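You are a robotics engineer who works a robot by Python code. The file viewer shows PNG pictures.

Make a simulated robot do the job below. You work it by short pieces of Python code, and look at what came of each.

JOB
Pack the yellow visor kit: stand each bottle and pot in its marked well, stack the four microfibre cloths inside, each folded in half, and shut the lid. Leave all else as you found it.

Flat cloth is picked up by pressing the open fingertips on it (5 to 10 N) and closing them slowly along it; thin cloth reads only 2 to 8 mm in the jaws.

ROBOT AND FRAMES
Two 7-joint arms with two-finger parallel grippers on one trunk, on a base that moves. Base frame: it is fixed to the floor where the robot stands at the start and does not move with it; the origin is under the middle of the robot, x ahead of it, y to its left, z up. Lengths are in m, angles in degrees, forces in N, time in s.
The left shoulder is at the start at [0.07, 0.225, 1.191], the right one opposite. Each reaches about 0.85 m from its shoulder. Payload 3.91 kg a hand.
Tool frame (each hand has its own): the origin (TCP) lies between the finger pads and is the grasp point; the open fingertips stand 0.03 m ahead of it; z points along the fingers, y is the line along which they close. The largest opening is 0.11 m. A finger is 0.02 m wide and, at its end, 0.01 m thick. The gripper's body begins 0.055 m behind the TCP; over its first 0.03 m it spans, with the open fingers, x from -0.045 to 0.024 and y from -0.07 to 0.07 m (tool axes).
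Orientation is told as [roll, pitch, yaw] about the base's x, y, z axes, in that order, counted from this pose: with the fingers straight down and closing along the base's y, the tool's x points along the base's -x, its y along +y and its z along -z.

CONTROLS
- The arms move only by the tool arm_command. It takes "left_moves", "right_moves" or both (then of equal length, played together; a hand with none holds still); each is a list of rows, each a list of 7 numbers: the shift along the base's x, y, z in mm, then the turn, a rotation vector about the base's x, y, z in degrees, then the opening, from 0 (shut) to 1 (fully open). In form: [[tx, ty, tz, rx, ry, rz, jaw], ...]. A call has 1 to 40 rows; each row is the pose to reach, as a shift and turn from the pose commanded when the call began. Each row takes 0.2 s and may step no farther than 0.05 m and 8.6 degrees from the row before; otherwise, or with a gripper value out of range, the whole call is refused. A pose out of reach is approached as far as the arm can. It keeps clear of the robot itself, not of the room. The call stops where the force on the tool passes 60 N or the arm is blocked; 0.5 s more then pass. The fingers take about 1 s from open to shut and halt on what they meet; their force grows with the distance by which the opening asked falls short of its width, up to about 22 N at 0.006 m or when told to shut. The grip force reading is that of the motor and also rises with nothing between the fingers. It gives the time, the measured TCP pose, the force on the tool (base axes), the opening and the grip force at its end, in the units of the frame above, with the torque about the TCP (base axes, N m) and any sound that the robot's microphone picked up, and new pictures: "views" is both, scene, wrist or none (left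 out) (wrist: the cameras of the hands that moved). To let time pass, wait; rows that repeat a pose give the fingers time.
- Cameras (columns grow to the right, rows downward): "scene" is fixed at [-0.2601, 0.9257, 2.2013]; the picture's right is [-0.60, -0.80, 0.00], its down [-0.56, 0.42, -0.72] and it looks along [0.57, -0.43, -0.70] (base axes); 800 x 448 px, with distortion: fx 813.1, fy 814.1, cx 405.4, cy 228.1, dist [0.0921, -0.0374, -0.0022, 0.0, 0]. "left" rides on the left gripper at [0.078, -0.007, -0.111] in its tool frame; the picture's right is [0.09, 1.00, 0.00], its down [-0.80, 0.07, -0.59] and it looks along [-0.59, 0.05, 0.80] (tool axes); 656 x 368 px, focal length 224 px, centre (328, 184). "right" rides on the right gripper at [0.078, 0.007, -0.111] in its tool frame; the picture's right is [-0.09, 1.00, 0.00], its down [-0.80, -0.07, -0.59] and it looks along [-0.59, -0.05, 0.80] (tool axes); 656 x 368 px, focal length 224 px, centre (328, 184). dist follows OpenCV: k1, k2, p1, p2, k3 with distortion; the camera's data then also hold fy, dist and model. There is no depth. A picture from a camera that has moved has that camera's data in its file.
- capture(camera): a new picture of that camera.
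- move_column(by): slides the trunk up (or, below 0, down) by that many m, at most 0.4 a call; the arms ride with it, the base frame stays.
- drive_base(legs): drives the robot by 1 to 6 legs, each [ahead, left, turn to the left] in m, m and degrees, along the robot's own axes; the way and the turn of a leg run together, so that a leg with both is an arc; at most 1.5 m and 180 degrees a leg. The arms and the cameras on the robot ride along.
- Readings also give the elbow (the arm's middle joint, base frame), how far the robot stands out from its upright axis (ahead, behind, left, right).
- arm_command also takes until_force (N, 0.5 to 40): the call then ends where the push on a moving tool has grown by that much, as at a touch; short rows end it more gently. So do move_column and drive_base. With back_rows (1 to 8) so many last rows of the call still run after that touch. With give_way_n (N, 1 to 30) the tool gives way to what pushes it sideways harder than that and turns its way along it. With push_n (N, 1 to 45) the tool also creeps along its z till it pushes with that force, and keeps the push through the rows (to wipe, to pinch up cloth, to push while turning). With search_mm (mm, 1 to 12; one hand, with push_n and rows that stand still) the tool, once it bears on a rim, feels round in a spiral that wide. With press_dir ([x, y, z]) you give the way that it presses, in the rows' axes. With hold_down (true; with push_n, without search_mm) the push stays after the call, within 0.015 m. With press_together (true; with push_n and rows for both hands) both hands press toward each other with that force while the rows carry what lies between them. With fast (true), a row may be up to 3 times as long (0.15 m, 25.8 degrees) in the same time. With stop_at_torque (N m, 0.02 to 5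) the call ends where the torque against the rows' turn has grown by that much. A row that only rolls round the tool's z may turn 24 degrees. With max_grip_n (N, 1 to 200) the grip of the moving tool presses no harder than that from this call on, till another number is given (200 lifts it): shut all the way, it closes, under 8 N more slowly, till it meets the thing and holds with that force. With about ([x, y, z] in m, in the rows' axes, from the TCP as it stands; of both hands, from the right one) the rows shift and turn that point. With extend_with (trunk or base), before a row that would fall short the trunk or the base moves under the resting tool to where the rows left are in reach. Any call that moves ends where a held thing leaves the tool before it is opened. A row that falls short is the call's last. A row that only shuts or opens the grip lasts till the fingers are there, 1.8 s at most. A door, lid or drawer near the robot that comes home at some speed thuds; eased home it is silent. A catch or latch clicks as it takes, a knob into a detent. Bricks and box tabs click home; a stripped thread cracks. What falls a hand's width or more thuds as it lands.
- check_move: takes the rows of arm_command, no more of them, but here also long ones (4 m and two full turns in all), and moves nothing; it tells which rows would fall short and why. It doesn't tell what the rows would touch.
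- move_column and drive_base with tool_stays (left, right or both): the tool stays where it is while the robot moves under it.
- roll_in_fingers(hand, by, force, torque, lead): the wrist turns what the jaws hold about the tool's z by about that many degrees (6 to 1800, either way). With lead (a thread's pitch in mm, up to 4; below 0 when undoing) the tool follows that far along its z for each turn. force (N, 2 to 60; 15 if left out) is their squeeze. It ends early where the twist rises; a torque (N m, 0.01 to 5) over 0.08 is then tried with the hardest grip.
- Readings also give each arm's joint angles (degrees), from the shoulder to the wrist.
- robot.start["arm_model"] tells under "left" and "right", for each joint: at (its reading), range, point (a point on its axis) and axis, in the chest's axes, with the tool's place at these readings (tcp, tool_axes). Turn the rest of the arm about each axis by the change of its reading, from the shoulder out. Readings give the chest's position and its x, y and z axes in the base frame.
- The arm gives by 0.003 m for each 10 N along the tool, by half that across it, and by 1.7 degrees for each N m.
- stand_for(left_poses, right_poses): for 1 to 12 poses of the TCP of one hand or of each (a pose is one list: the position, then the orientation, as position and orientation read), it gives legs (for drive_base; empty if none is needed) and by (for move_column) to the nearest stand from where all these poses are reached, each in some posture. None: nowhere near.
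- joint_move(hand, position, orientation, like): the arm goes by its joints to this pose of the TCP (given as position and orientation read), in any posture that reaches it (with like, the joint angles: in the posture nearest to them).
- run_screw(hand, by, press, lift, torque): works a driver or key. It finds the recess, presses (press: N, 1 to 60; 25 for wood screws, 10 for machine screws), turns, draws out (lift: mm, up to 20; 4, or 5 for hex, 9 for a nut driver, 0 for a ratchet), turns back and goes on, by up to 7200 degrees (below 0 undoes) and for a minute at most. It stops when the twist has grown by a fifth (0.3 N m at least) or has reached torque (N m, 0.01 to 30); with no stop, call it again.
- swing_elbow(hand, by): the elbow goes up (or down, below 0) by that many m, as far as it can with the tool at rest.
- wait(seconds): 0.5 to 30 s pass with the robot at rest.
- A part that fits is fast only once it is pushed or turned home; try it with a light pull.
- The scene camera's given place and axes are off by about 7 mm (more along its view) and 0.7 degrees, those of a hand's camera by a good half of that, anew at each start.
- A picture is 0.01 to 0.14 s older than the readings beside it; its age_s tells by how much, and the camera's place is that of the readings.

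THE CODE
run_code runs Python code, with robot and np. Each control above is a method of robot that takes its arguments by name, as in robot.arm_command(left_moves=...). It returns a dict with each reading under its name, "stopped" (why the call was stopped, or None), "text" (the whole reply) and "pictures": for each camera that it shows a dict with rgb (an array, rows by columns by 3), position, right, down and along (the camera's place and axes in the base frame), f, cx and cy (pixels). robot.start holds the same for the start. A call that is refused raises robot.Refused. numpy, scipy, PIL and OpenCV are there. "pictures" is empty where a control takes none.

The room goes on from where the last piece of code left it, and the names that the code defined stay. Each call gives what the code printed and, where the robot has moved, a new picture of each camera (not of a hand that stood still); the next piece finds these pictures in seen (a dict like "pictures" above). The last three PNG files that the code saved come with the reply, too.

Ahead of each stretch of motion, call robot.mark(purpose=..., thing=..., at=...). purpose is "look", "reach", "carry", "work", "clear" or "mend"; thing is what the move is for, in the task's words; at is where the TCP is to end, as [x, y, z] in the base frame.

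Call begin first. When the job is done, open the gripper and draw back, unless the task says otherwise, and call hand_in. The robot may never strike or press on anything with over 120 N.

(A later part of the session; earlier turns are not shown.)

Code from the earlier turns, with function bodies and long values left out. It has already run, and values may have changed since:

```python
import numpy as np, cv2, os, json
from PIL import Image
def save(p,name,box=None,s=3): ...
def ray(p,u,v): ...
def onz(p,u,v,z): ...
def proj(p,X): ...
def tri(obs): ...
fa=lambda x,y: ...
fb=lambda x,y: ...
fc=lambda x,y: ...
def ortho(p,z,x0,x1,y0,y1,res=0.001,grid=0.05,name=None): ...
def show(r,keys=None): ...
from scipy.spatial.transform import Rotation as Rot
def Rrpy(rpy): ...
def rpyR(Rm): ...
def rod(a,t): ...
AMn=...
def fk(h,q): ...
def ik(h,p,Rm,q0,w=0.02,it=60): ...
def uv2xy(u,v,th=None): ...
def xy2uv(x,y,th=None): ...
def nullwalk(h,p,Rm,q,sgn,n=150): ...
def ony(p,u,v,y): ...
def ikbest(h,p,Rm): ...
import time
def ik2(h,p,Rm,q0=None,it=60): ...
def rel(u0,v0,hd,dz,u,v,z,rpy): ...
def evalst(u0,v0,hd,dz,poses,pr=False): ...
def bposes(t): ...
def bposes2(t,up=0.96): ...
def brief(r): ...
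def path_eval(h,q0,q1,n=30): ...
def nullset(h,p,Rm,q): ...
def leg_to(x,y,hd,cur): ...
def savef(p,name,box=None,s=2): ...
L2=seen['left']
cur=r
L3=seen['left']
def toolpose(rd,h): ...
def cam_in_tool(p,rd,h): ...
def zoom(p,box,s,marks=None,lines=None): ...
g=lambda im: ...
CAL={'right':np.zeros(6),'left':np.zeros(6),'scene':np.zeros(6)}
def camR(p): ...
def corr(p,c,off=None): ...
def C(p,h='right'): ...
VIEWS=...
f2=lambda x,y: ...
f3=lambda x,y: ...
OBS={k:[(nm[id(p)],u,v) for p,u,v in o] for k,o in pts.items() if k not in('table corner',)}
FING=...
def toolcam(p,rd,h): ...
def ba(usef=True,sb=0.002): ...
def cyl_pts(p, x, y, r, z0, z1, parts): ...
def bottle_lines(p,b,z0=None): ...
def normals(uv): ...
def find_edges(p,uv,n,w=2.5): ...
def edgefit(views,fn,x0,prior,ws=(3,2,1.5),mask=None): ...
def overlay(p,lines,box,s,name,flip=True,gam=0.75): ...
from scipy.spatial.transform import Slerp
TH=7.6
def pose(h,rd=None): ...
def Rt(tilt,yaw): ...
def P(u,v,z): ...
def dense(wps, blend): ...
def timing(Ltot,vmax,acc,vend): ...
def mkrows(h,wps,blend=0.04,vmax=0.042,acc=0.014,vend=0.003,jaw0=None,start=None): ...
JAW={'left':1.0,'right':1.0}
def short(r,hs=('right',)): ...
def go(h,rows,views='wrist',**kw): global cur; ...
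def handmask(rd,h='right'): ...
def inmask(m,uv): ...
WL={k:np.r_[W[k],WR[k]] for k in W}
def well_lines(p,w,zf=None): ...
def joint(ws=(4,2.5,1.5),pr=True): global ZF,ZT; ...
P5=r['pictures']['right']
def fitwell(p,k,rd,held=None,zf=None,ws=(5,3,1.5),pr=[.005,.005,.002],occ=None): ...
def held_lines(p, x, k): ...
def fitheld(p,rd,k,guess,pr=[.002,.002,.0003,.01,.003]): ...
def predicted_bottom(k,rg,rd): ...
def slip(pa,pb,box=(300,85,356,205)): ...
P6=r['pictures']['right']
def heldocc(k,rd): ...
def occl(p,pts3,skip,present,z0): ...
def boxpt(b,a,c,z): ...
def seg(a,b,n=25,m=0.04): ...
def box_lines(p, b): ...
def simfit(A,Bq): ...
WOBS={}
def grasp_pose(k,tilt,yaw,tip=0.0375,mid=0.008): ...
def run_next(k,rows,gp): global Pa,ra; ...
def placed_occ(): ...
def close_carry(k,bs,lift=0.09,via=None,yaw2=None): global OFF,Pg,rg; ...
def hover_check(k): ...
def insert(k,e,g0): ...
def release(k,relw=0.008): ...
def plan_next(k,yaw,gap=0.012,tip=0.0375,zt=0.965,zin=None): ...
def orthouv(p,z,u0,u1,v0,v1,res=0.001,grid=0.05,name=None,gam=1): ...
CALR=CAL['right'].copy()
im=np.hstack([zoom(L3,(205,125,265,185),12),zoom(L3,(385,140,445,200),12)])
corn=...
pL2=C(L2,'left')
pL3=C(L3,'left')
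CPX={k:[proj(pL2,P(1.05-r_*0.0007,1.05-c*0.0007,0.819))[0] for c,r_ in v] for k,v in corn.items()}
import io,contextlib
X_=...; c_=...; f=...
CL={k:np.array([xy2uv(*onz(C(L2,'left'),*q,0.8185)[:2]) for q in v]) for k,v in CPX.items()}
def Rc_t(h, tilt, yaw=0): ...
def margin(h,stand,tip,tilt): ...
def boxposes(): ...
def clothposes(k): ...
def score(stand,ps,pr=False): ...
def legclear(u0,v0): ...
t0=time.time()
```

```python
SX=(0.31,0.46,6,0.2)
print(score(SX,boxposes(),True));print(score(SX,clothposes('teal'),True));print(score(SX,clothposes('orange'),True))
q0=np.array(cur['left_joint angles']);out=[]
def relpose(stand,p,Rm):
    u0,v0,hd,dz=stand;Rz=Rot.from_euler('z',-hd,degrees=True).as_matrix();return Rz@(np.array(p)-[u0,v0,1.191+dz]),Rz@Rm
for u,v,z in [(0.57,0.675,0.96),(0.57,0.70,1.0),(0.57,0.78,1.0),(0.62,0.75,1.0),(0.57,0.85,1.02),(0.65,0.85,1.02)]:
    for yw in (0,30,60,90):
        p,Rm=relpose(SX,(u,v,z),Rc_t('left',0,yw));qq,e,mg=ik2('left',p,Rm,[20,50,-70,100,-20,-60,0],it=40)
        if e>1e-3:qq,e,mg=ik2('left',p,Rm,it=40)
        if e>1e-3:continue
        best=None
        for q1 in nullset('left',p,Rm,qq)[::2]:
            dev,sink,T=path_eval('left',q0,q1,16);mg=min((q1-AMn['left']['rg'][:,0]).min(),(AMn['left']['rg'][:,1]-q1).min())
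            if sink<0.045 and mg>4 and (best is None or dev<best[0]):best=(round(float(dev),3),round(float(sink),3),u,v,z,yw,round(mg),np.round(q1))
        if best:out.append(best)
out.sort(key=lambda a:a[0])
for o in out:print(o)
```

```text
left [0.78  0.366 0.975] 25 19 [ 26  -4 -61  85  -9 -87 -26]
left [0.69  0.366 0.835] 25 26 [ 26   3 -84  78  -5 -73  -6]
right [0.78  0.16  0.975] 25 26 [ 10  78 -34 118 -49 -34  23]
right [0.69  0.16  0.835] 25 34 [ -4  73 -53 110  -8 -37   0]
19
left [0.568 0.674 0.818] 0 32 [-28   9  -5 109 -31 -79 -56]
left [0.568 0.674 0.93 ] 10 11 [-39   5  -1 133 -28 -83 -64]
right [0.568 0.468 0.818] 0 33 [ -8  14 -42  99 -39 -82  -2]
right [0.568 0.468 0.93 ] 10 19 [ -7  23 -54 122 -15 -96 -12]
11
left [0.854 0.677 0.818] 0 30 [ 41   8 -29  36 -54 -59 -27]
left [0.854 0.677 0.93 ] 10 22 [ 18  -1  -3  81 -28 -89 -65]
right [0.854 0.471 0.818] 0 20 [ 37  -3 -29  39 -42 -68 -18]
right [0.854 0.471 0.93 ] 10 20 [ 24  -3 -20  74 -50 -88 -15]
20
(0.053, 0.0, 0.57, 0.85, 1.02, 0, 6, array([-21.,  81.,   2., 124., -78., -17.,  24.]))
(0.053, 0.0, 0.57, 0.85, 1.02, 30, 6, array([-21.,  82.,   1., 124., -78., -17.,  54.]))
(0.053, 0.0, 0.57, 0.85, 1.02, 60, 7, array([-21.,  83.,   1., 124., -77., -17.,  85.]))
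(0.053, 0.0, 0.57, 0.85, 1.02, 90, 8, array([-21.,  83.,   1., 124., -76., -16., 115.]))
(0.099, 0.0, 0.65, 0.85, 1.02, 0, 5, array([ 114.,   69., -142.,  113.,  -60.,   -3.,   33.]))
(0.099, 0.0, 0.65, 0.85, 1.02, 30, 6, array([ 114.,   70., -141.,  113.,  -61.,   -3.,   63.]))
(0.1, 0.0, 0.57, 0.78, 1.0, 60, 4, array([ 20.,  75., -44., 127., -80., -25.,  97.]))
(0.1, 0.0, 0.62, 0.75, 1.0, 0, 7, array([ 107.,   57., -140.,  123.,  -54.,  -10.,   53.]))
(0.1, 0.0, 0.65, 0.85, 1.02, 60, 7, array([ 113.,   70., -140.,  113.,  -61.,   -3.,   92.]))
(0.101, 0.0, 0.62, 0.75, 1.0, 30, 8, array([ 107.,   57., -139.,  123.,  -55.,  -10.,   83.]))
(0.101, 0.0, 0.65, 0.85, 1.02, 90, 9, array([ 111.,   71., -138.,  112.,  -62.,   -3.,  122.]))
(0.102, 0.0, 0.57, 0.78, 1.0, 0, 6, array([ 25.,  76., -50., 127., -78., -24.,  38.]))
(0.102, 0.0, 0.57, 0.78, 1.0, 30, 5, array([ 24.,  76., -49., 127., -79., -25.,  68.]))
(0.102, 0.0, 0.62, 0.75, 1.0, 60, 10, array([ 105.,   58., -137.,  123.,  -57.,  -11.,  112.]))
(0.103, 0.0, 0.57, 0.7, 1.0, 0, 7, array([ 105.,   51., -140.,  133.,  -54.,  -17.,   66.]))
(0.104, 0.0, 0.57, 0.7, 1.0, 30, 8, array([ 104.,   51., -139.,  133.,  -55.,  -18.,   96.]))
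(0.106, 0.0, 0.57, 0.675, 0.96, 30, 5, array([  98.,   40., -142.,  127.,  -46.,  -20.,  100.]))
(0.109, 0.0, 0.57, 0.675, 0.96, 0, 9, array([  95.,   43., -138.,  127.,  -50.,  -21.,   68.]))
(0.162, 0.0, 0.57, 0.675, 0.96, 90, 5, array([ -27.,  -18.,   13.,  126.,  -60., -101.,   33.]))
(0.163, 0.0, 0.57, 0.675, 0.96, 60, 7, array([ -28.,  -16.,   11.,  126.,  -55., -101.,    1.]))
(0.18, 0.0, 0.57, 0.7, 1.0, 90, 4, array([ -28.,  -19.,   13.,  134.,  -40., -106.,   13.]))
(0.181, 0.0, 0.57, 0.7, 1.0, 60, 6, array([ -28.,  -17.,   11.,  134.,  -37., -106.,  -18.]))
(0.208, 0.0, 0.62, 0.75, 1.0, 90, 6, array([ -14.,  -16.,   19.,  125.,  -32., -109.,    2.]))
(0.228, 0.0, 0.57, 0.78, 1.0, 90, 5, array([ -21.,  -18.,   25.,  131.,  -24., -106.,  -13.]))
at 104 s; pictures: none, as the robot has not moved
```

```python
RZT=Rot.from_euler('z',TH,degrees=True).as_matrix()
def Rc(h,tilt,yaw=0): return RZT@Rc_t(h,tilt,yaw)
def tipPose(h,u,v,z,tilt,yaw=0):
    Rm=Rc(h,tilt,yaw);return P(u,v,z)-0.03*Rm[:,2],Rm
def chest(rd=None):
    rd=rd or cur;ax=np.array(rd['chest axes']);return np.array(rd['chest position']),np.degrees(np.arctan2(ax[0,1],ax[0,0]))
print(cur['chest axes'],chest(),xy2uv(*chest()[0][:2]))
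def asif(stand,p,Rm):
    # world pose now that becomes (p,Rm) after driving to stand
    c,hd=chest();Rz=Rot.from_euler('z',hd-(TH+stand[2]),degrees=True).as_matrix()
    return np.r_[c[:2],0]+Rz@(p-np.r_[uv2xy(*stand[:2]),0]),Rz@Rm
def longrows(h,poses):
    p0,Rm0=pose(h);return [[float(x) for x in np.r_[(p-p0)*1000,np.degrees(Rot.from_matrix(Rm@Rm0.T).as_rotvec()),0.5]] for p,Rm in poses]
def cyc(h,k):
    s=1 if h=='left' else -1;u,v=CL[k].mean(0);vb=0.263+s*0.103
    return [tipPose(h,u,v+s*.103,0.90,0),tipPose(h,u,v+s*.103,0.818,0),tipPose(h,u,v+s*.103,0.93,5),tipPose(h,0.76,(v+s*.103+vb)/2,0.975,20),tipPose(h,0.78,vb,0.975,25),tipPose(h,0.78,vb,0.925,25),tipPose(h,0.69,vb,0.835,25),tipPose(h,0.67,vb,0.92,15)]
for h in('left','right'):
    ps=[asif(SX,*q_) for q_ in cyc(h,'teal')+cyc(h,'orange')]
    if h=='right': ps=[(pose(h)[0]+[0,0,0.08],pose(h)[1])]+ps
    for n_ in (1,2,3,len(ps)):
        print(h,n_,robot.check_move(**{h+'_moves':longrows(h,ps[:n_])})['text'])
```

```text
[[0.9914, 0.1306, -0.0032], [-0.1306, 0.9914, -0.0004], [0.0031, 0.0008, 1.0]] (array([0.1726, 0.4515, 1.3913]), np.float64(7.504528353722873)) [0.2308 0.4247]
left 1 left hand would fall short: row 1 (row 1: joint 1, 2 at its end (1 is at the shoulder); short by 0.058 m and 11.0 degrees; another posture of the arm reaches the last pose; with extend_with the robot looks for a place from which the rows are in reach)
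left 2 left hand would fall short: row 1, 2 (row 1: joint 1, 2 at its end (1 is at the shoulder); short by 0.058 m and 11.0 degrees; another posture of the arm reaches the last pose; with extend_with the robot looks for a place from which the rows are in reach)
left 3 left hand would fall short: row 1, 2, 3 (row 1: joint 1, 2 at its end (1 is at the shoulder); short by 0.058 m and 11.0 degrees; another posture of the arm reaches the last pose; with extend_with the robot looks for a place from which the rows are in reach)
left 16 left hand would fall short: row 1, 2, 3, 4, 5, 6, 7, 8, 9, 10, 11, 12, 13, 14, 15, 16 (row 1: joint 1, 2 at its end (1 is at the shoulder); short by 0.058 m and 11.0 degrees; another posture of the arm reaches the last pose; with extend_with the robot looks for a place from which the rows are in reach)
right 1 every row is in reach
right 2 every row is in reach
right 3 every row is in reach
right 17 every row is in reach
at 104 s; pictures: scene
```

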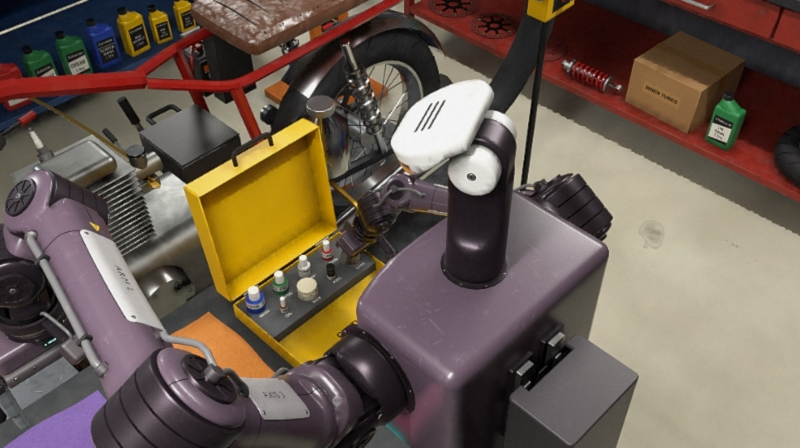

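```python
def track(h,q,stand,poses):
    p0,Rm0=fk(h,q)[:2];worst=99;log=[]
    for p,Rm in poses:
        p,Rm=relpose(stand,RZT.T@p,RZT.T@Rm);n=int(max(np.linalg.norm(p-p0)/0.03,Rot.from_matrix(Rm@Rm0.T).magnitude()/0.12))+1
        sl=Slerp([0,1],Rot.from_matrix([Rm0,Rm]))
        for s in np.arange(1,n+1)/n:
            q,e,mg=ik2(h,p0+(p-p0)*s,sl(s).as_matrix(),q,it=9);worst=min(worst,mg if e<2e-3 else -e*1000)
        p0,Rm0=p,Rm;log.append(np.round(q).astype(int))
    return round(float(worst),1),log
out=[]
for u,v,z in [(0.57,0.675,0.95),(0.60,0.69,0.97),(0.57,0.72,0.97),(0.57,0.78,0.98)]:
  for tl in (0,15):
    for yw in (0,25,50):
        p,Rm=relpose(SX,(u,v,z),Rc_t('left',tl,yw));seen_=[]
        for qi in([20,50,-70,100,-20,-60,0],None):
            qq,e,mg=ik2('left',p,Rm,qi,it=40)
            if e>1e-3:continue
            best=None
            for q1 in nullset('left',p,Rm,qq)[::2]:
                dev,sink,T=path_eval('left',q0,q1,16);mg=min((q1-AMn['left']['rg'][:,0]).min(),(AMn['left']['rg'][:,1]-q1).min())
                if sink<0.04 and dev<0.185 and (best is None or mg>best[6]):best=(round(float(dev),3),round(float(sink),3),u,v,z,(tl,yw),round(mg),np.round(q1))
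            if best:out.append(best)
out.sort(key=lambda a:-a[6])
for o in out[:16]:print(o,track('left',o[7],SX,cyc('left','teal'))[0])
```

```text
(0.12, 0.0, 0.6, 0.69, 0.97, (0, 0), 21, array([  84.,   53., -120.,  123.,  -62.,  -21.,   60.])) 7.9
(0.121, 0.0, 0.6, 0.69, 0.97, (0, 25), 21, array([  83.,   53., -118.,  123.,  -63.,  -21.,   85.])) 7.9
(0.129, 0.0, 0.57, 0.675, 0.95, (0, 0), 20, array([  75.,   52., -116.,  124.,  -62.,  -28.,   61.])) 7.9
(0.13, 0.0, 0.57, 0.675, 0.95, (0, 25), 20, array([  74.,   53., -115.,  124.,  -63.,  -28.,   86.])) 8.0
(0.148, 0.002, 0.57, 0.675, 0.95, (15, 50), 18, array([-25.,  19., -10., 126., -62., -91.,  35.])) 13.2
(0.137, 0.0, 0.6, 0.69, 0.97, (15, 50), 18, array([-23.,   7.,  -2., 126., -63., -96.,  21.])) 13.1
(0.117, 0.0, 0.57, 0.78, 0.98, (0, 0), 18, array([  74.,   77., -107.,  126.,  -64.,  -22.,   39.])) 7.4
(0.117, 0.0, 0.57, 0.78, 0.98, (0, 25), 18, array([  72.,   77., -106.,  126.,  -64.,  -22.,   64.])) 7.4
(0.117, 0.0, 0.57, 0.78, 0.98, (0, 50), 18, array([  72.,   77., -105.,  126.,  -65.,  -22.,   88.])) 6.9
(0.175, 0.0, 0.57, 0.675, 0.95, (0, 0), 17, array([-31.,  -4.,   1., 127., -29., -96., -71.])) 12.8
(0.172, 0.0, 0.57, 0.675, 0.95, (0, 25), 17, array([-31.,  -6.,   3., 126., -33., -96., -44.])) 12.8
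(0.175, 0.0, 0.57, 0.675, 0.95, (0, 50), 17, array([-31.,  -4.,   1., 127., -29., -96., -21.])) 12.7
(0.176, 0.0, 0.57, 0.675, 0.95, (0, 50), 17, array([-32.,  -4.,   1., 127., -27., -96., -22.])) 12.7
(0.149, 0.002, 0.57, 0.675, 0.95, (15, 50), 17, array([-26.,  20., -11., 127., -60., -91.,  33.])) 13.1
(0.137, 0.0, 0.6, 0.69, 0.97, (15, 50), 17, array([-23.,   5.,  -1., 126., -67., -97.,  23.])) 13.1
(0.123, 0.0, 0.57, 0.72, 0.97, (0, 0), 17, array([  77.,   64., -114.,  127.,  -64.,  -25.,   52.])) 8.0
at 104 s; pictures: none, as the robot has not moved
```

```python
qL=np.array([-31,-4,1,127,-29,-96,-71.])
print(np.round(path_eval('left',q0,qL,12)[2],3))
def pinch_pts(k,inset=0.022):
    c=CL[k];mL=(c[0]+c[3])/2;mR=(c[1]+c[2])/2;d=(mL-mR)/np.linalg.norm(mL-mR)
    return {'left':mL-d*inset,'right':mR+d*inset},float(np.degrees(np.arctan2(-d[0],d[1])))
pp,ang=pinch_pts('teal');print(pp,ang)
JP=0.05/0.11
t,Rm=pose('right');pR,RR=asif(SX,*tipPose('right',*pp['right'],0.92,0,ang))
rows=mkrows('right',[(t+[0,0,0.03],Rm,JAW['right']),(t+[-0.005,0,0.085],Rm,JAW['right']),(pR+[0,0,0.0],RR,JP)],blend=[0.001,0.04])
c=robot.check_move(right_moves=rows)['text'];print(len(rows),c);assert c.startswith('every')
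robot.mark(purpose='reach',thing='teal cloth',at=tipPose('right',*pp['right'],0.818,0,ang)[0].tolist())
r=go('right',rows,max_grip_n=200)
pL,RL=asif(SX,*tipPose('left',*pp['left'],0.92,0,ang))
robot.mark(purpose='reach',thing='teal cloth',at=tipPose('left',*pp['left'],0.818,0,ang)[0].tolist())
try:
    r=robot.joint_move(hand='left',position=pL.tolist(),orientation=rpyR(RL).tolist(),like=qL.tolist());cur=r;short(r,('left','right'))
except robot.Refused as ex: print('refused',ex)
```

```text
[[ 0.319  0.404  0.005]
 [ 0.357  0.414 -0.061]
 [ 0.393  0.405 -0.129]
 [ 0.423  0.382 -0.191]
 [ 0.445  0.35  -0.243]
 [ 0.459  0.317 -0.286]
 [ 0.463  0.29  -0.321]
 [ 0.455  0.269 -0.351]
 [ 0.433  0.253 -0.379]
 [ 0.396  0.237 -0.406]
 [ 0.346  0.216 -0.428]
 [ 0.285  0.186 -0.437]]
{'left': array([0.5704, 0.6733]), 'right': array([0.566 , 0.4678])} -1.2169599701892737
17 every row is in reach
right uvz [0.4857 0.4062 0.9503] [0.0, -0.2, 89.9] w 0.0511 gf 0.0 F [1.5, 0.8, -0.8] q [  67   16 -107  113  -77  -29  104]
t 108.5 stopped: None chest [0.1719, 0.4529, 1.3913] []
left uvz [0.5124 0.6108 0.9493] [0.2, -0.1, -89.9] w 0.11 gf 0.0 F [0.7, 0.4, -0.2] q [-32  -4   1 127 -29 -96 -72]
right uvz [0.4854 0.4055 0.9502] [0.0, -0.2, 89.9] w 0.0511 gf 0.1 F [1.2, 0.3, -0.9] q [  67   16 -107  113  -77  -29  104]
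t 113.9 stopped: None chest [0.1713, 0.4512, 1.3905] []
at 114 s; pictures: scene, right, left
```

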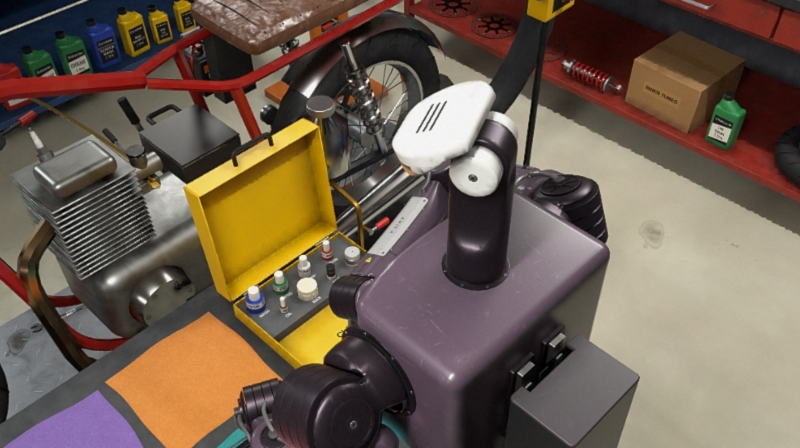

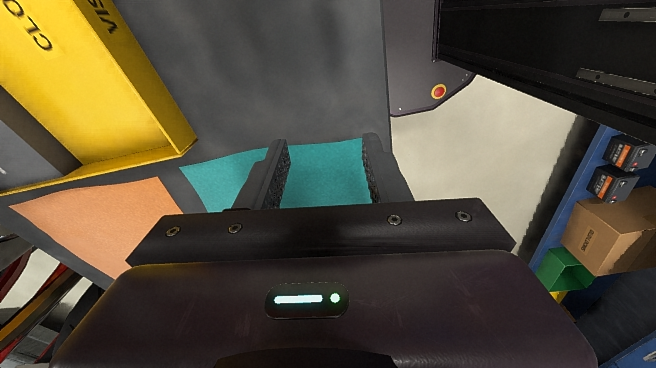

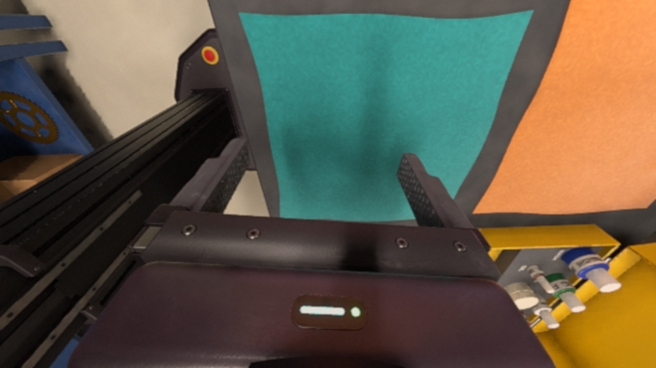

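```python
vl,vr=C(seen['left'],'left'),C(seen['right'])
for z in (0.2,):
    a=orthouv(vl,z,-0.15,0.55,0.05,0.85,0.001,gam=0.7);b=orthouv(vr,z,-0.15,0.55,0.05,0.85,0.001,gam=0.7)
    Image.fromarray(np.hstack([a,b])).save('a.png')
orthouv(vl,0.8185,0.40,0.75,0.40,0.75,0.0005,name='b.png');print(cur['stands out'],cur['robot x, y, heading'])
```

```text
[0.41, 0.26, 0.29, 0.35] [0.1715, 0.4499, 7.6]
at 114 s; pictures: a.png, b.png
```

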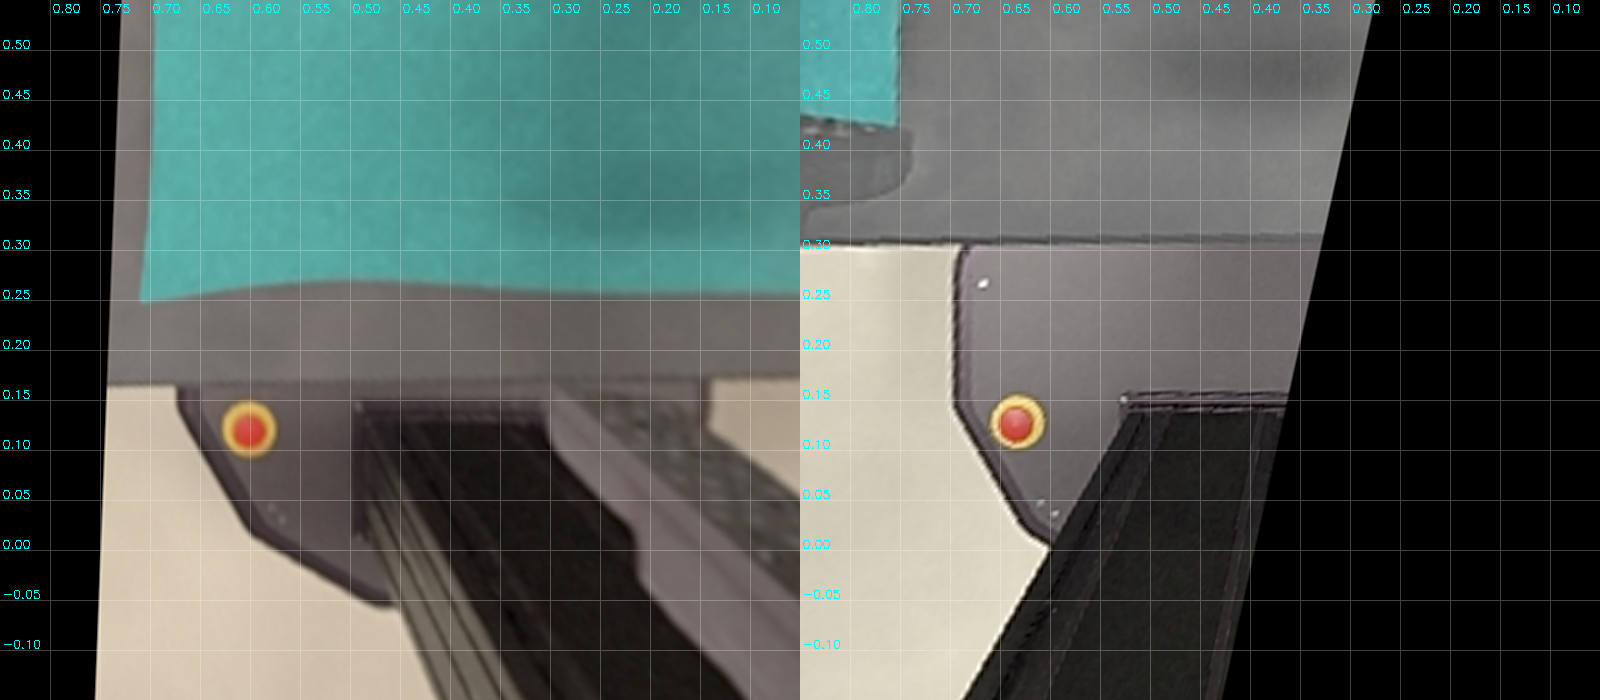

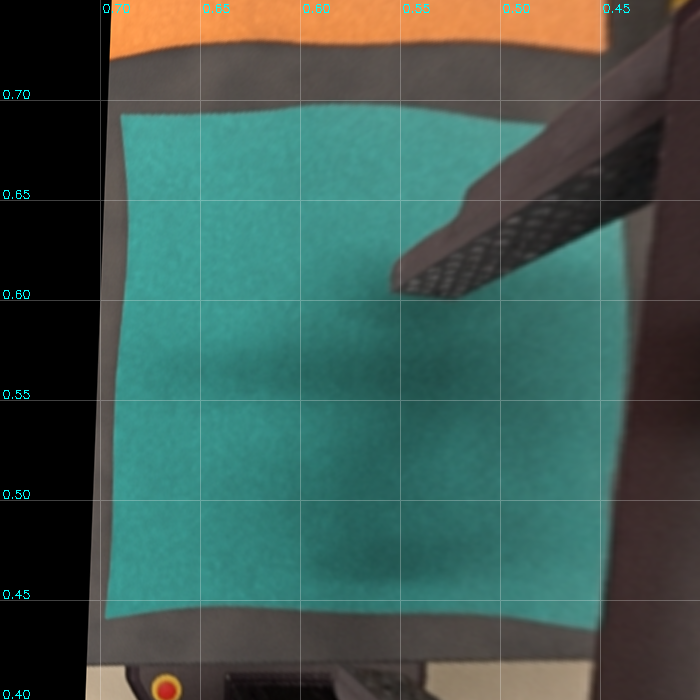

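```python
def drive(stand):
    global cur
    lg=leg_to(*uv2xy(*stand[:2]),TH+stand[2],cur);print('leg',np.round(lg,3))
    r=robot.drive_base(legs=[lg]);cur=r;short(r,('left','right'));print('base uv',xy2uv(*r['chest position'][:2]),chest()[1]-TH);return r
r=drive(SX)
def caps():
    return C(robot.capture(camera='left')['pictures']['left'],'left'),C(robot.capture(camera='right')['pictures']['right'])
vl,vr=caps()
a=orthouv(vl,0.8185,0.40,0.75,0.40,0.75,0.0005);b=orthouv(vr,0.8185,0.40,0.75,0.40,0.75,0.0005);Image.fromarray(np.hstack([a,b])).save('a.png')
```

```text
leg [0.082 0.032 6.   ]
left uvz [0.5729 0.6779 0.9493] [-0.1, -0.2, -83.8] w 0.11 gf 0.0 F [-0.3, -0.5, -0.6] q [-31  -4   1 127 -29 -96 -72]
right uvz [0.5673 0.4709 0.9502] [0.0, -0.2, 95.9] w 0.0511 gf 0.0 F [1.0, 0.6, -1.3] q [  67   16 -107  113  -77  -29  104]
t 115.6 stopped: None chest [0.2472, 0.5003, 1.3906] []
base uv [0.3112 0.4632] 5.926263215766566
at 116 s; pictures: scene, right, left, a.png
```

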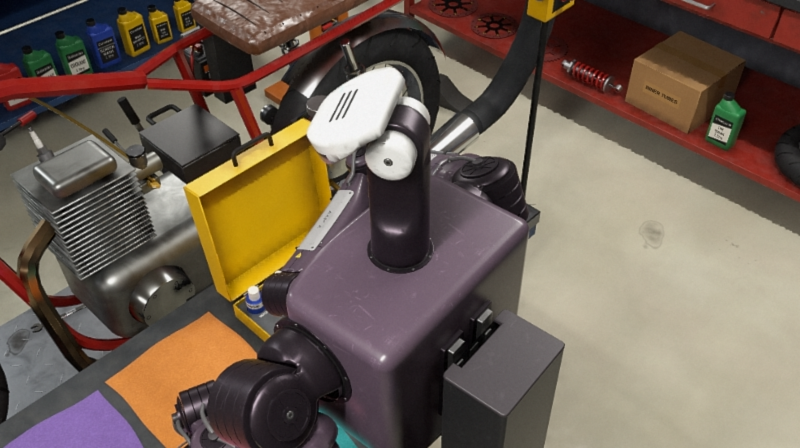

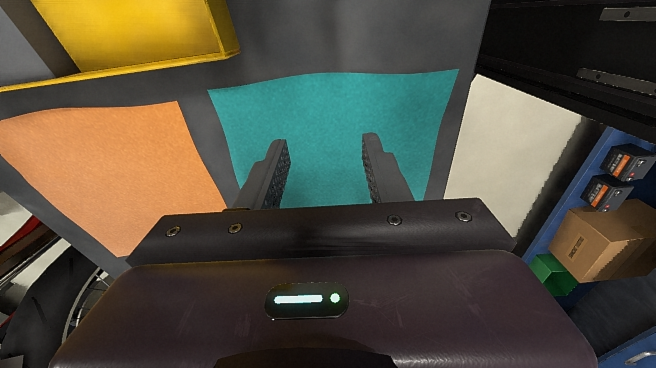

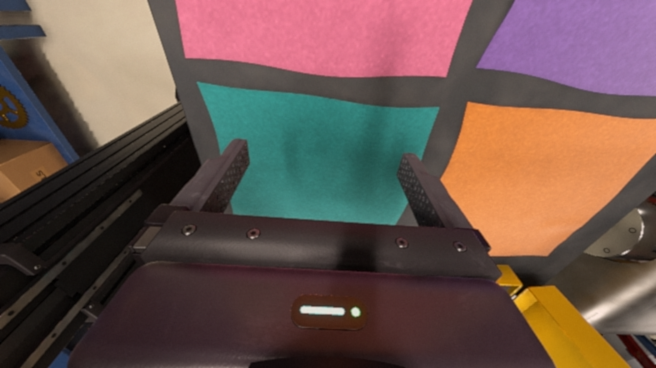

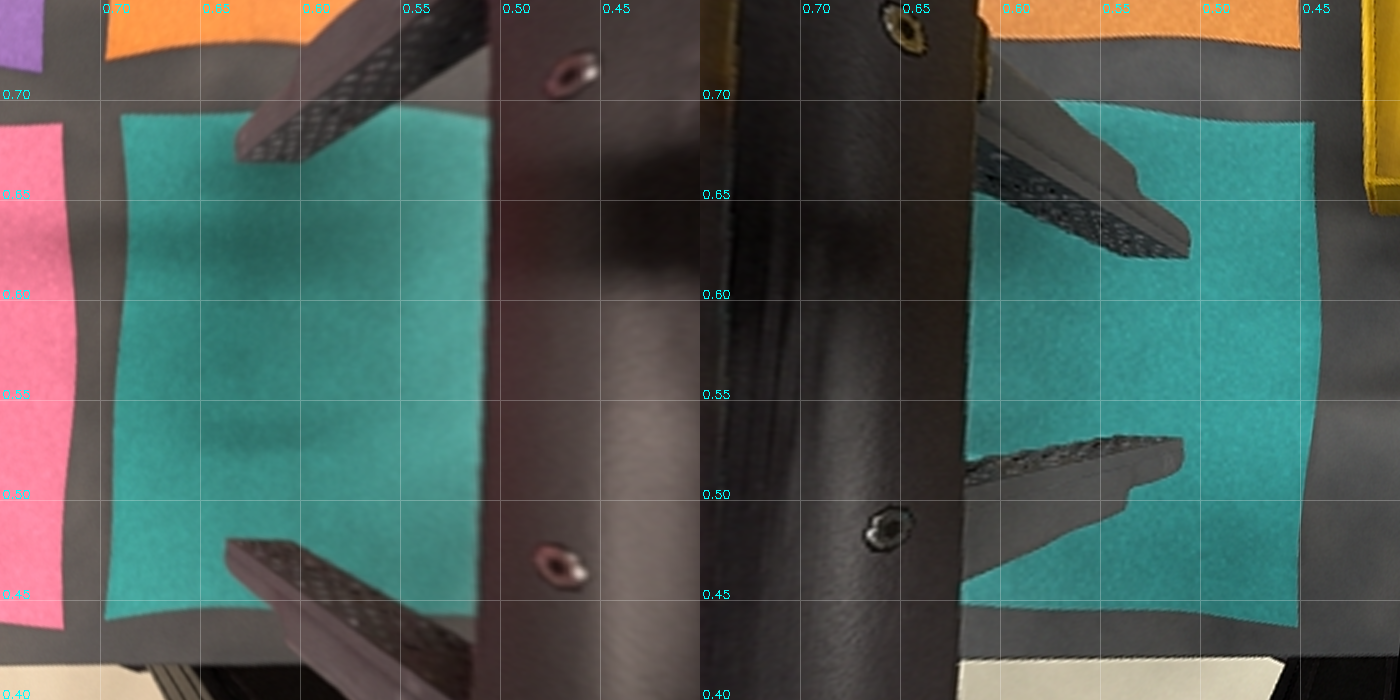

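```python
def mk2(wl,wr,blend=0.04,vmax=0.042,acc=0.014,vend=0.003):
    D={}
    for h,w in(('left',wl),('right',wr)):
        p0,Rm0=pose(h);D[h]=(p0,Rm0)+dense([(p0,Rm0,JAW[h])]+list(w),blend)
    ds=0
    for h in D:
        p0,Rm0,pts,Rs,jw,par=D[h]
        ds=np.maximum(ds,np.maximum(np.linalg.norm(np.diff(pts,axis=0),axis=1),(Rs[1:]*Rs[:-1].inv()).magnitude()*0.31)+1e-9)
    S_=np.r_[0,np.cumsum(ds)];ss=np.minimum(timing(S_[-1],vmax,acc,vend),S_[-1]);out={}
    for h in D:
        p0,Rm0,pts,Rs,jw,par=D[h];sl=Slerp(S_,Rs);rows=[]
        for s in ss:
            p=np.array([np.interp(s,S_,pts[:,i]) for i in range(3)])
            rows.append([float(x) for x in np.r_[(p-p0)*1000,np.degrees((sl(s)*Rot.from_matrix(Rm0).inv()).as_rotvec()),np.clip(np.interp(s,S_,jw),0,1)]])
        out[h+'_moves']=rows
    return out
def go2(m,views='wrist',check=True,**kw):
    global cur
    if check:
        c=robot.check_move(**m)['text'];print(len(m['left_moves']),c);assert 'short' not in c
    r=robot.arm_command(**m,views=views,**kw);cur=r
    for h in JAW:JAW[h]=m[h+'_moves'][-1][6]
    short(r,('left','right'));return r
def both(fn): return fn('left',1),fn('right',-1)
pp={'left':np.array([0.567,0.669]),'right':np.array([0.5638,0.4635])};ang=-1.0
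m=mk2(*both(lambda h,s:[(*tipPose(h,*pp[h],0.85,0,ang),JP),(*tipPose(h,*pp[h],0.823,0,ang),JP)]),blend=0.01,vmax=0.035)
robot.mark(purpose='reach',thing='teal cloth',at=tipPose('right',*pp['right'],0.819,0,ang)[0].tolist())
r=go2(m)
def pair(name='a.png',box=(100,20,556,230),s=3,gam=0.8,src=None):
    src=src or cur['pictures'];ims=[overlay(src[h],[],box,s,None,gam=gam) for h in('left','right')];Image.fromarray(np.vstack(ims)).save(name)
pair()
```

```text
6 every row is in reach
left uvz [0.5661 0.6686 0.8537] [0.0, 0.3, -83.5] w 0.0498 gf 0.1 F [-0.7, -0.8, 1.2] q [-29  10  -8 111 -25 -80 -60]
right uvz [0.5628 0.4631 0.8533] [0.0, -0.1, 96.4] w 0.0511 gf 0.0 F [0.6, 0.2, -0.3] q [  60   15 -116   99  -60  -34   89]
t 117.6 stopped: None chest [0.2458, 0.4996, 1.3899] []
at 118 s; pictures: scene, right, left, a.png
```

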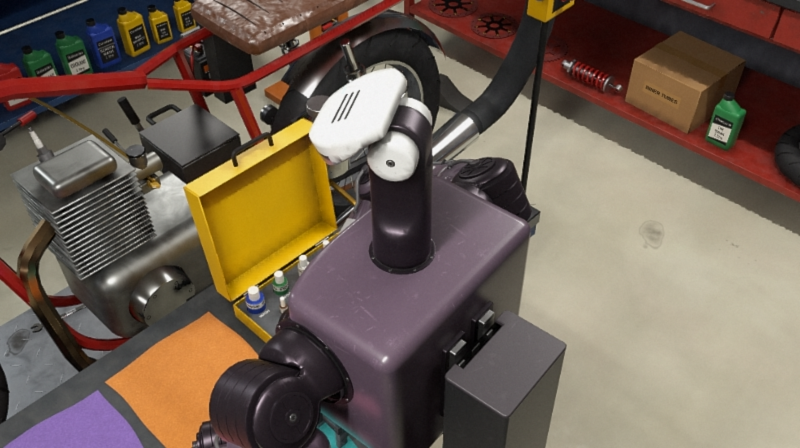

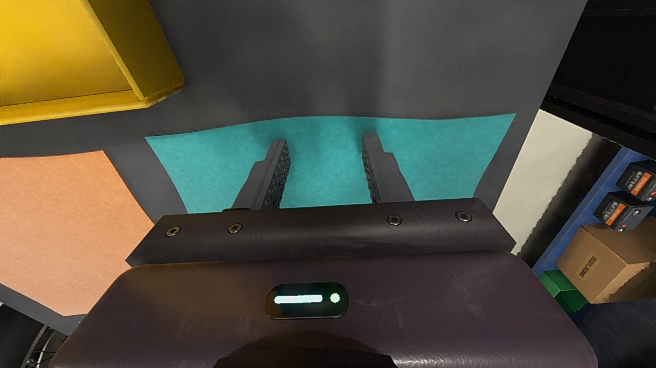

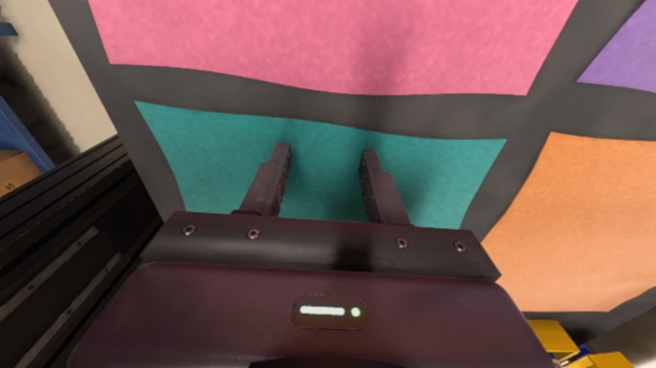

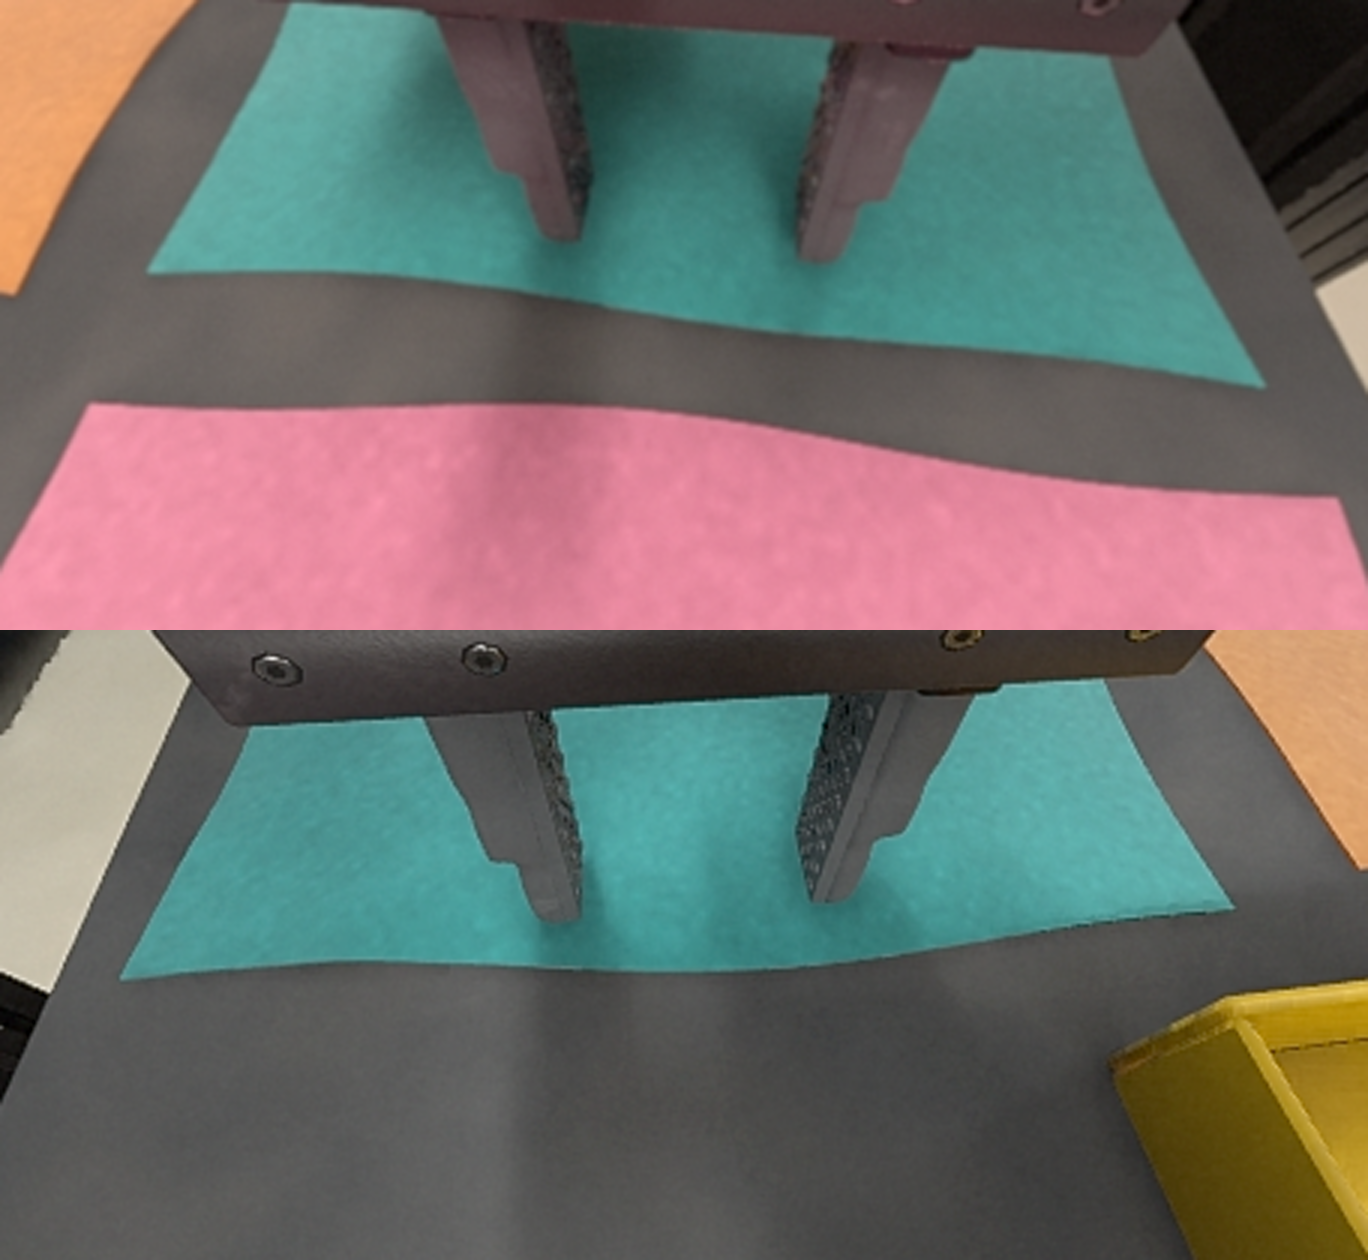

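```python
for h,pxs in(('left',[(134.5,100.5),(506.5,139)]),('right',[(144.5,137),(515.5,113.5)])):
    v=C(cur['pictures'][h],h);c=[xy2uv(*onz(v,*q,0.8185)[:2]) for q in pxs];print(h,c,(c[0]+c[1])/2,xy2uv(*pose(h)[0][:2]))
def pinch(name,force=7,npress=6,steps=(44,38,32,26,20,14,7,0,0)):
    robot.mark(purpose='work',thing=name,at=(pose('right')[0]-[0,0,0.005]).tolist())
    m={h+'_moves':[[0,0,0,0,0,0,JAW[h]]]*npress+[[0,0,0,0,0,0,w/110] for w in steps] for h in JAW}
    return go2(m,check=False,push_n=force)
r=pinch('teal cloth');print(r['text']);pair()
```

```text
left [array([0.442 , 0.6982]), array([0.693 , 0.6899])] [0.5675 0.6941] [0.5661 0.6686]
right [array([0.6895, 0.4435]), array([0.4372, 0.4519])] [0.5633 0.4477] [0.5628 0.4631]
left uvz [0.5665 0.6678 0.8515] [0.0, 0.3, -83.5] w 0.0306 gf 1.2 F [-1.1, 0.3, 1.7] q [-29  10  -8 111 -25 -80 -60]
right uvz [0.5636 0.4632 0.8519] [0.2, 0.1, 96.6] w 0.0283 gf 0.0 F [-0.2, -1.1, 0.2] q [  60   15 -116   99  -60  -34   88]
t 121.0 stopped: stopped in row 9 (right hand): the held thing left the tool; the commanded pose is now the measured one chest [0.2455, 0.4995, 1.3897] []
time: 121.0
left_position: [0.4732, 0.7369, 0.8515]
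left_orientation: [0.0, 0.3, -83.5]
left_contact_force: [-1.1, 0.3, 1.7]
left_mean force: [-2.12, -0.73, 5.76]
left_ft_torque: [-0.27, -0.03, 0.05]
left_width: 0.0306
left_finger_force: 1.2
left_joint angles: [-28.6, 10.1, -8.4, 110.7, -25.1, -79.8, -60.0]
left_elbow: [0.126, 0.753, 1.121]
right_position: [0.4974, 0.5337, 0.8519]
right_orientation: [0.2, 0.1, 96.6]
right_contact_force: [-0.2, -1.1, 0.2]
right_mean force: [0.45, -0.19, 6.38]
right_ft_torque: [0.04, -0.05, -0.07]
right_width: 0.0283
right_finger_force: 0.0
right_joint angles: [59.8, 15.0, -115.8, 98.6, -60.2, -33.6, 88.4]
right_elbow: [0.621, 0.296, 1.234]
left joints allow a turn about the tool's z of: [200.0, -180.0]
right joints allow a turn about the tool's z of: [290.0, -280.0]
trunk travel left (down, up): [-0.885, 0.055]
robot x, y, heading: [0.2446, 0.4946, 13.5]
stands out: [0.39, 0.26, 0.33, 0.35]
chest position: [0.2455, 0.4995, 1.3897]
chest axes: [[0.9722, 0.234, -0.002], [-0.234, 0.9722, -0.0004], [0.0019, 0.0009, 1.0]]
stopped in row 9 (right hand): the held thing left the tool; the commanded pose is now the measured one
at 121 s; pictures: scene, right, left, a.png
```

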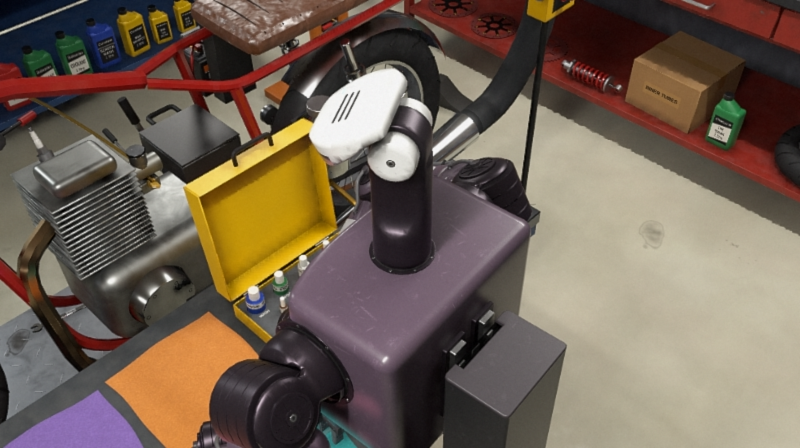

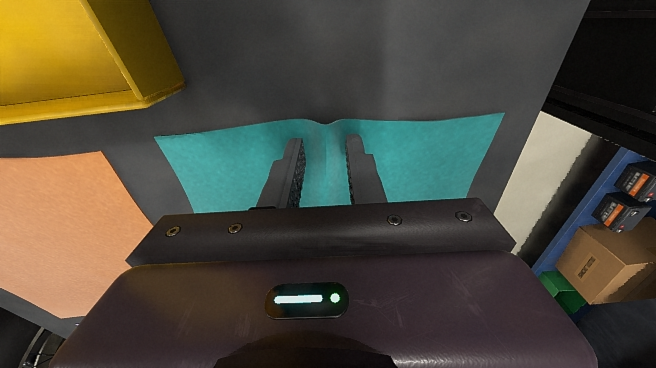

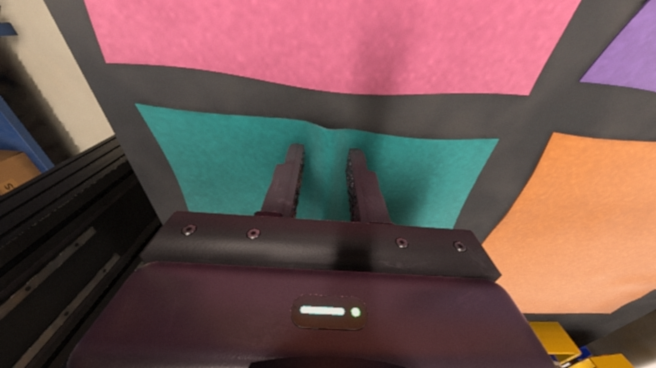

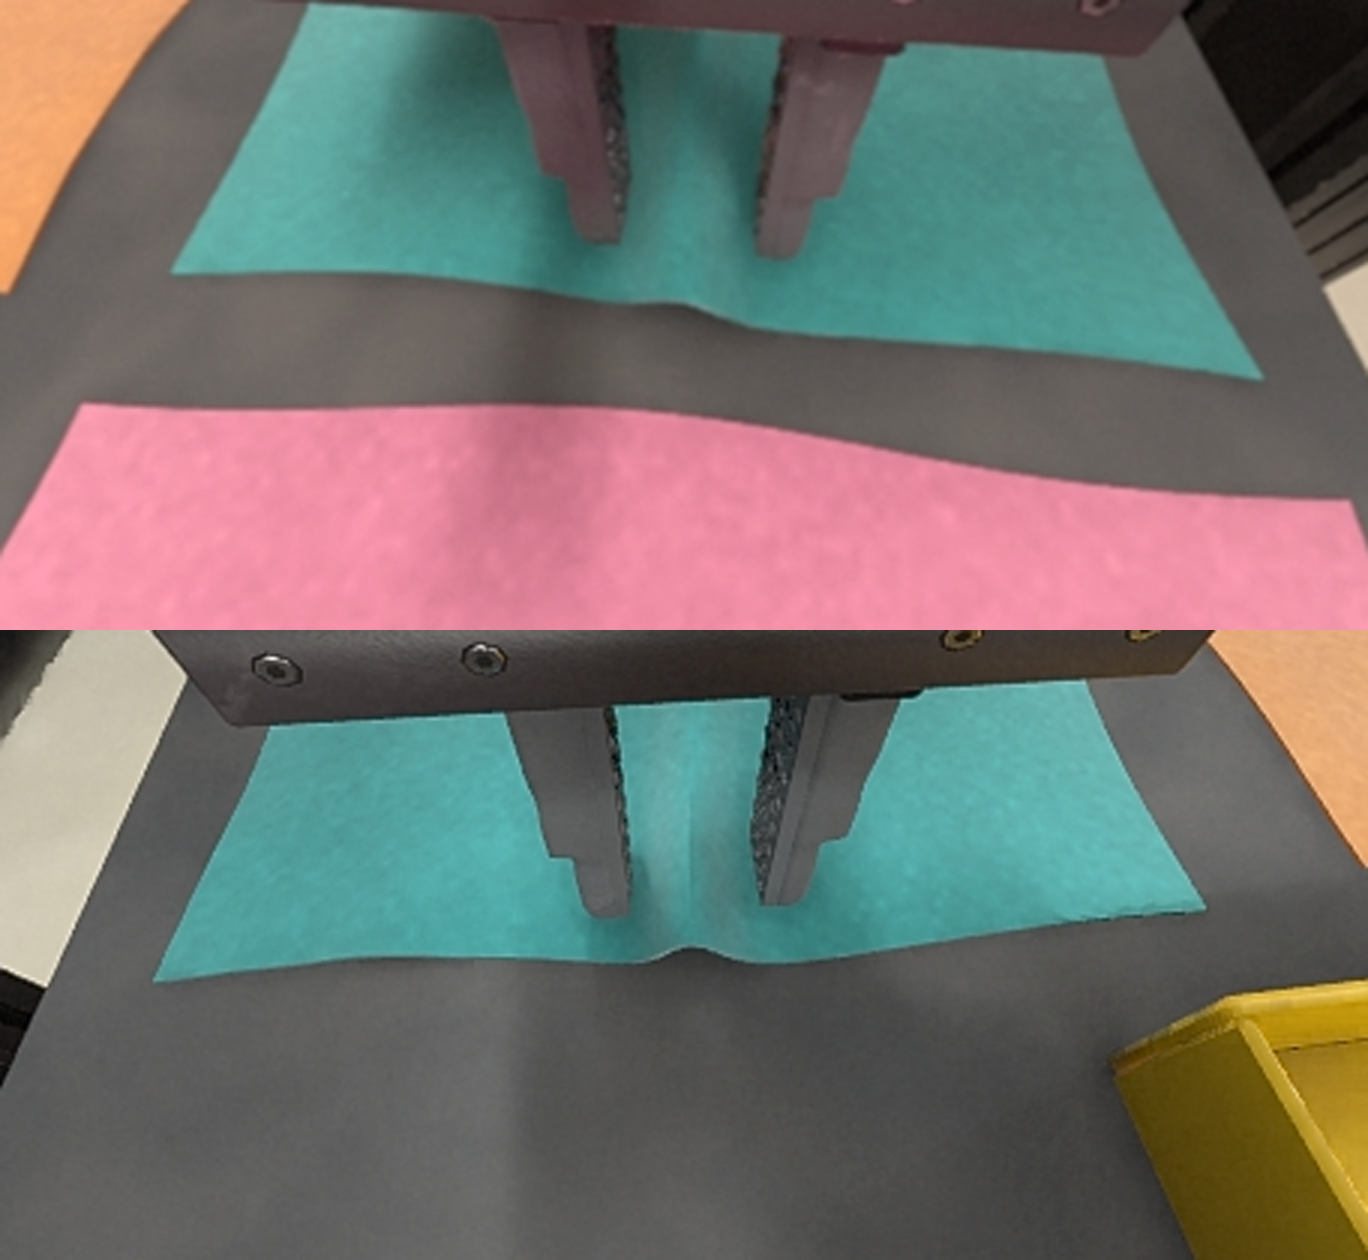

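```python
def level(h):
    z=pose(h)[1][:,2];a=np.cross(z,[0,0,-1]);return [float(x) for x in np.degrees(a)]
def pinch(name,force=8,npress=5,j=None):
    robot.mark(purpose='work',thing=name,at=(pose('right')[0]-[0,0,0.003]).tolist())
    m={h+'_moves':[[0,0,0,*level(h),cur[h+'_width']/0.11 if j else JAW[h]]]*npress+[[0,0,0,*level(h),0.0]]*2 for h in JAW}
    return go2(m,check=False,push_n=force,max_grip_n=21)
r=pinch('teal cloth',j=True);pair()
```

```text
left uvz [0.5664 0.6675 0.8513] [0.2, 0.2, -83.4] w 0.0036 gf 2.5 F [0.1, -1.1, 7.8] q [-29  10  -8 111 -25 -79 -60]
right uvz [0.5628 0.4639 0.8515] [0.2, 0.0, 96.9] w 0.003 gf 4.7 F [-0.6, -1.9, 7.7] q [  60   15 -116   98  -60  -34   88]
t 127.4 stopped: None chest [0.2444, 0.4988, 1.3899] []
at 127 s; pictures: scene, right, left, a.png
```

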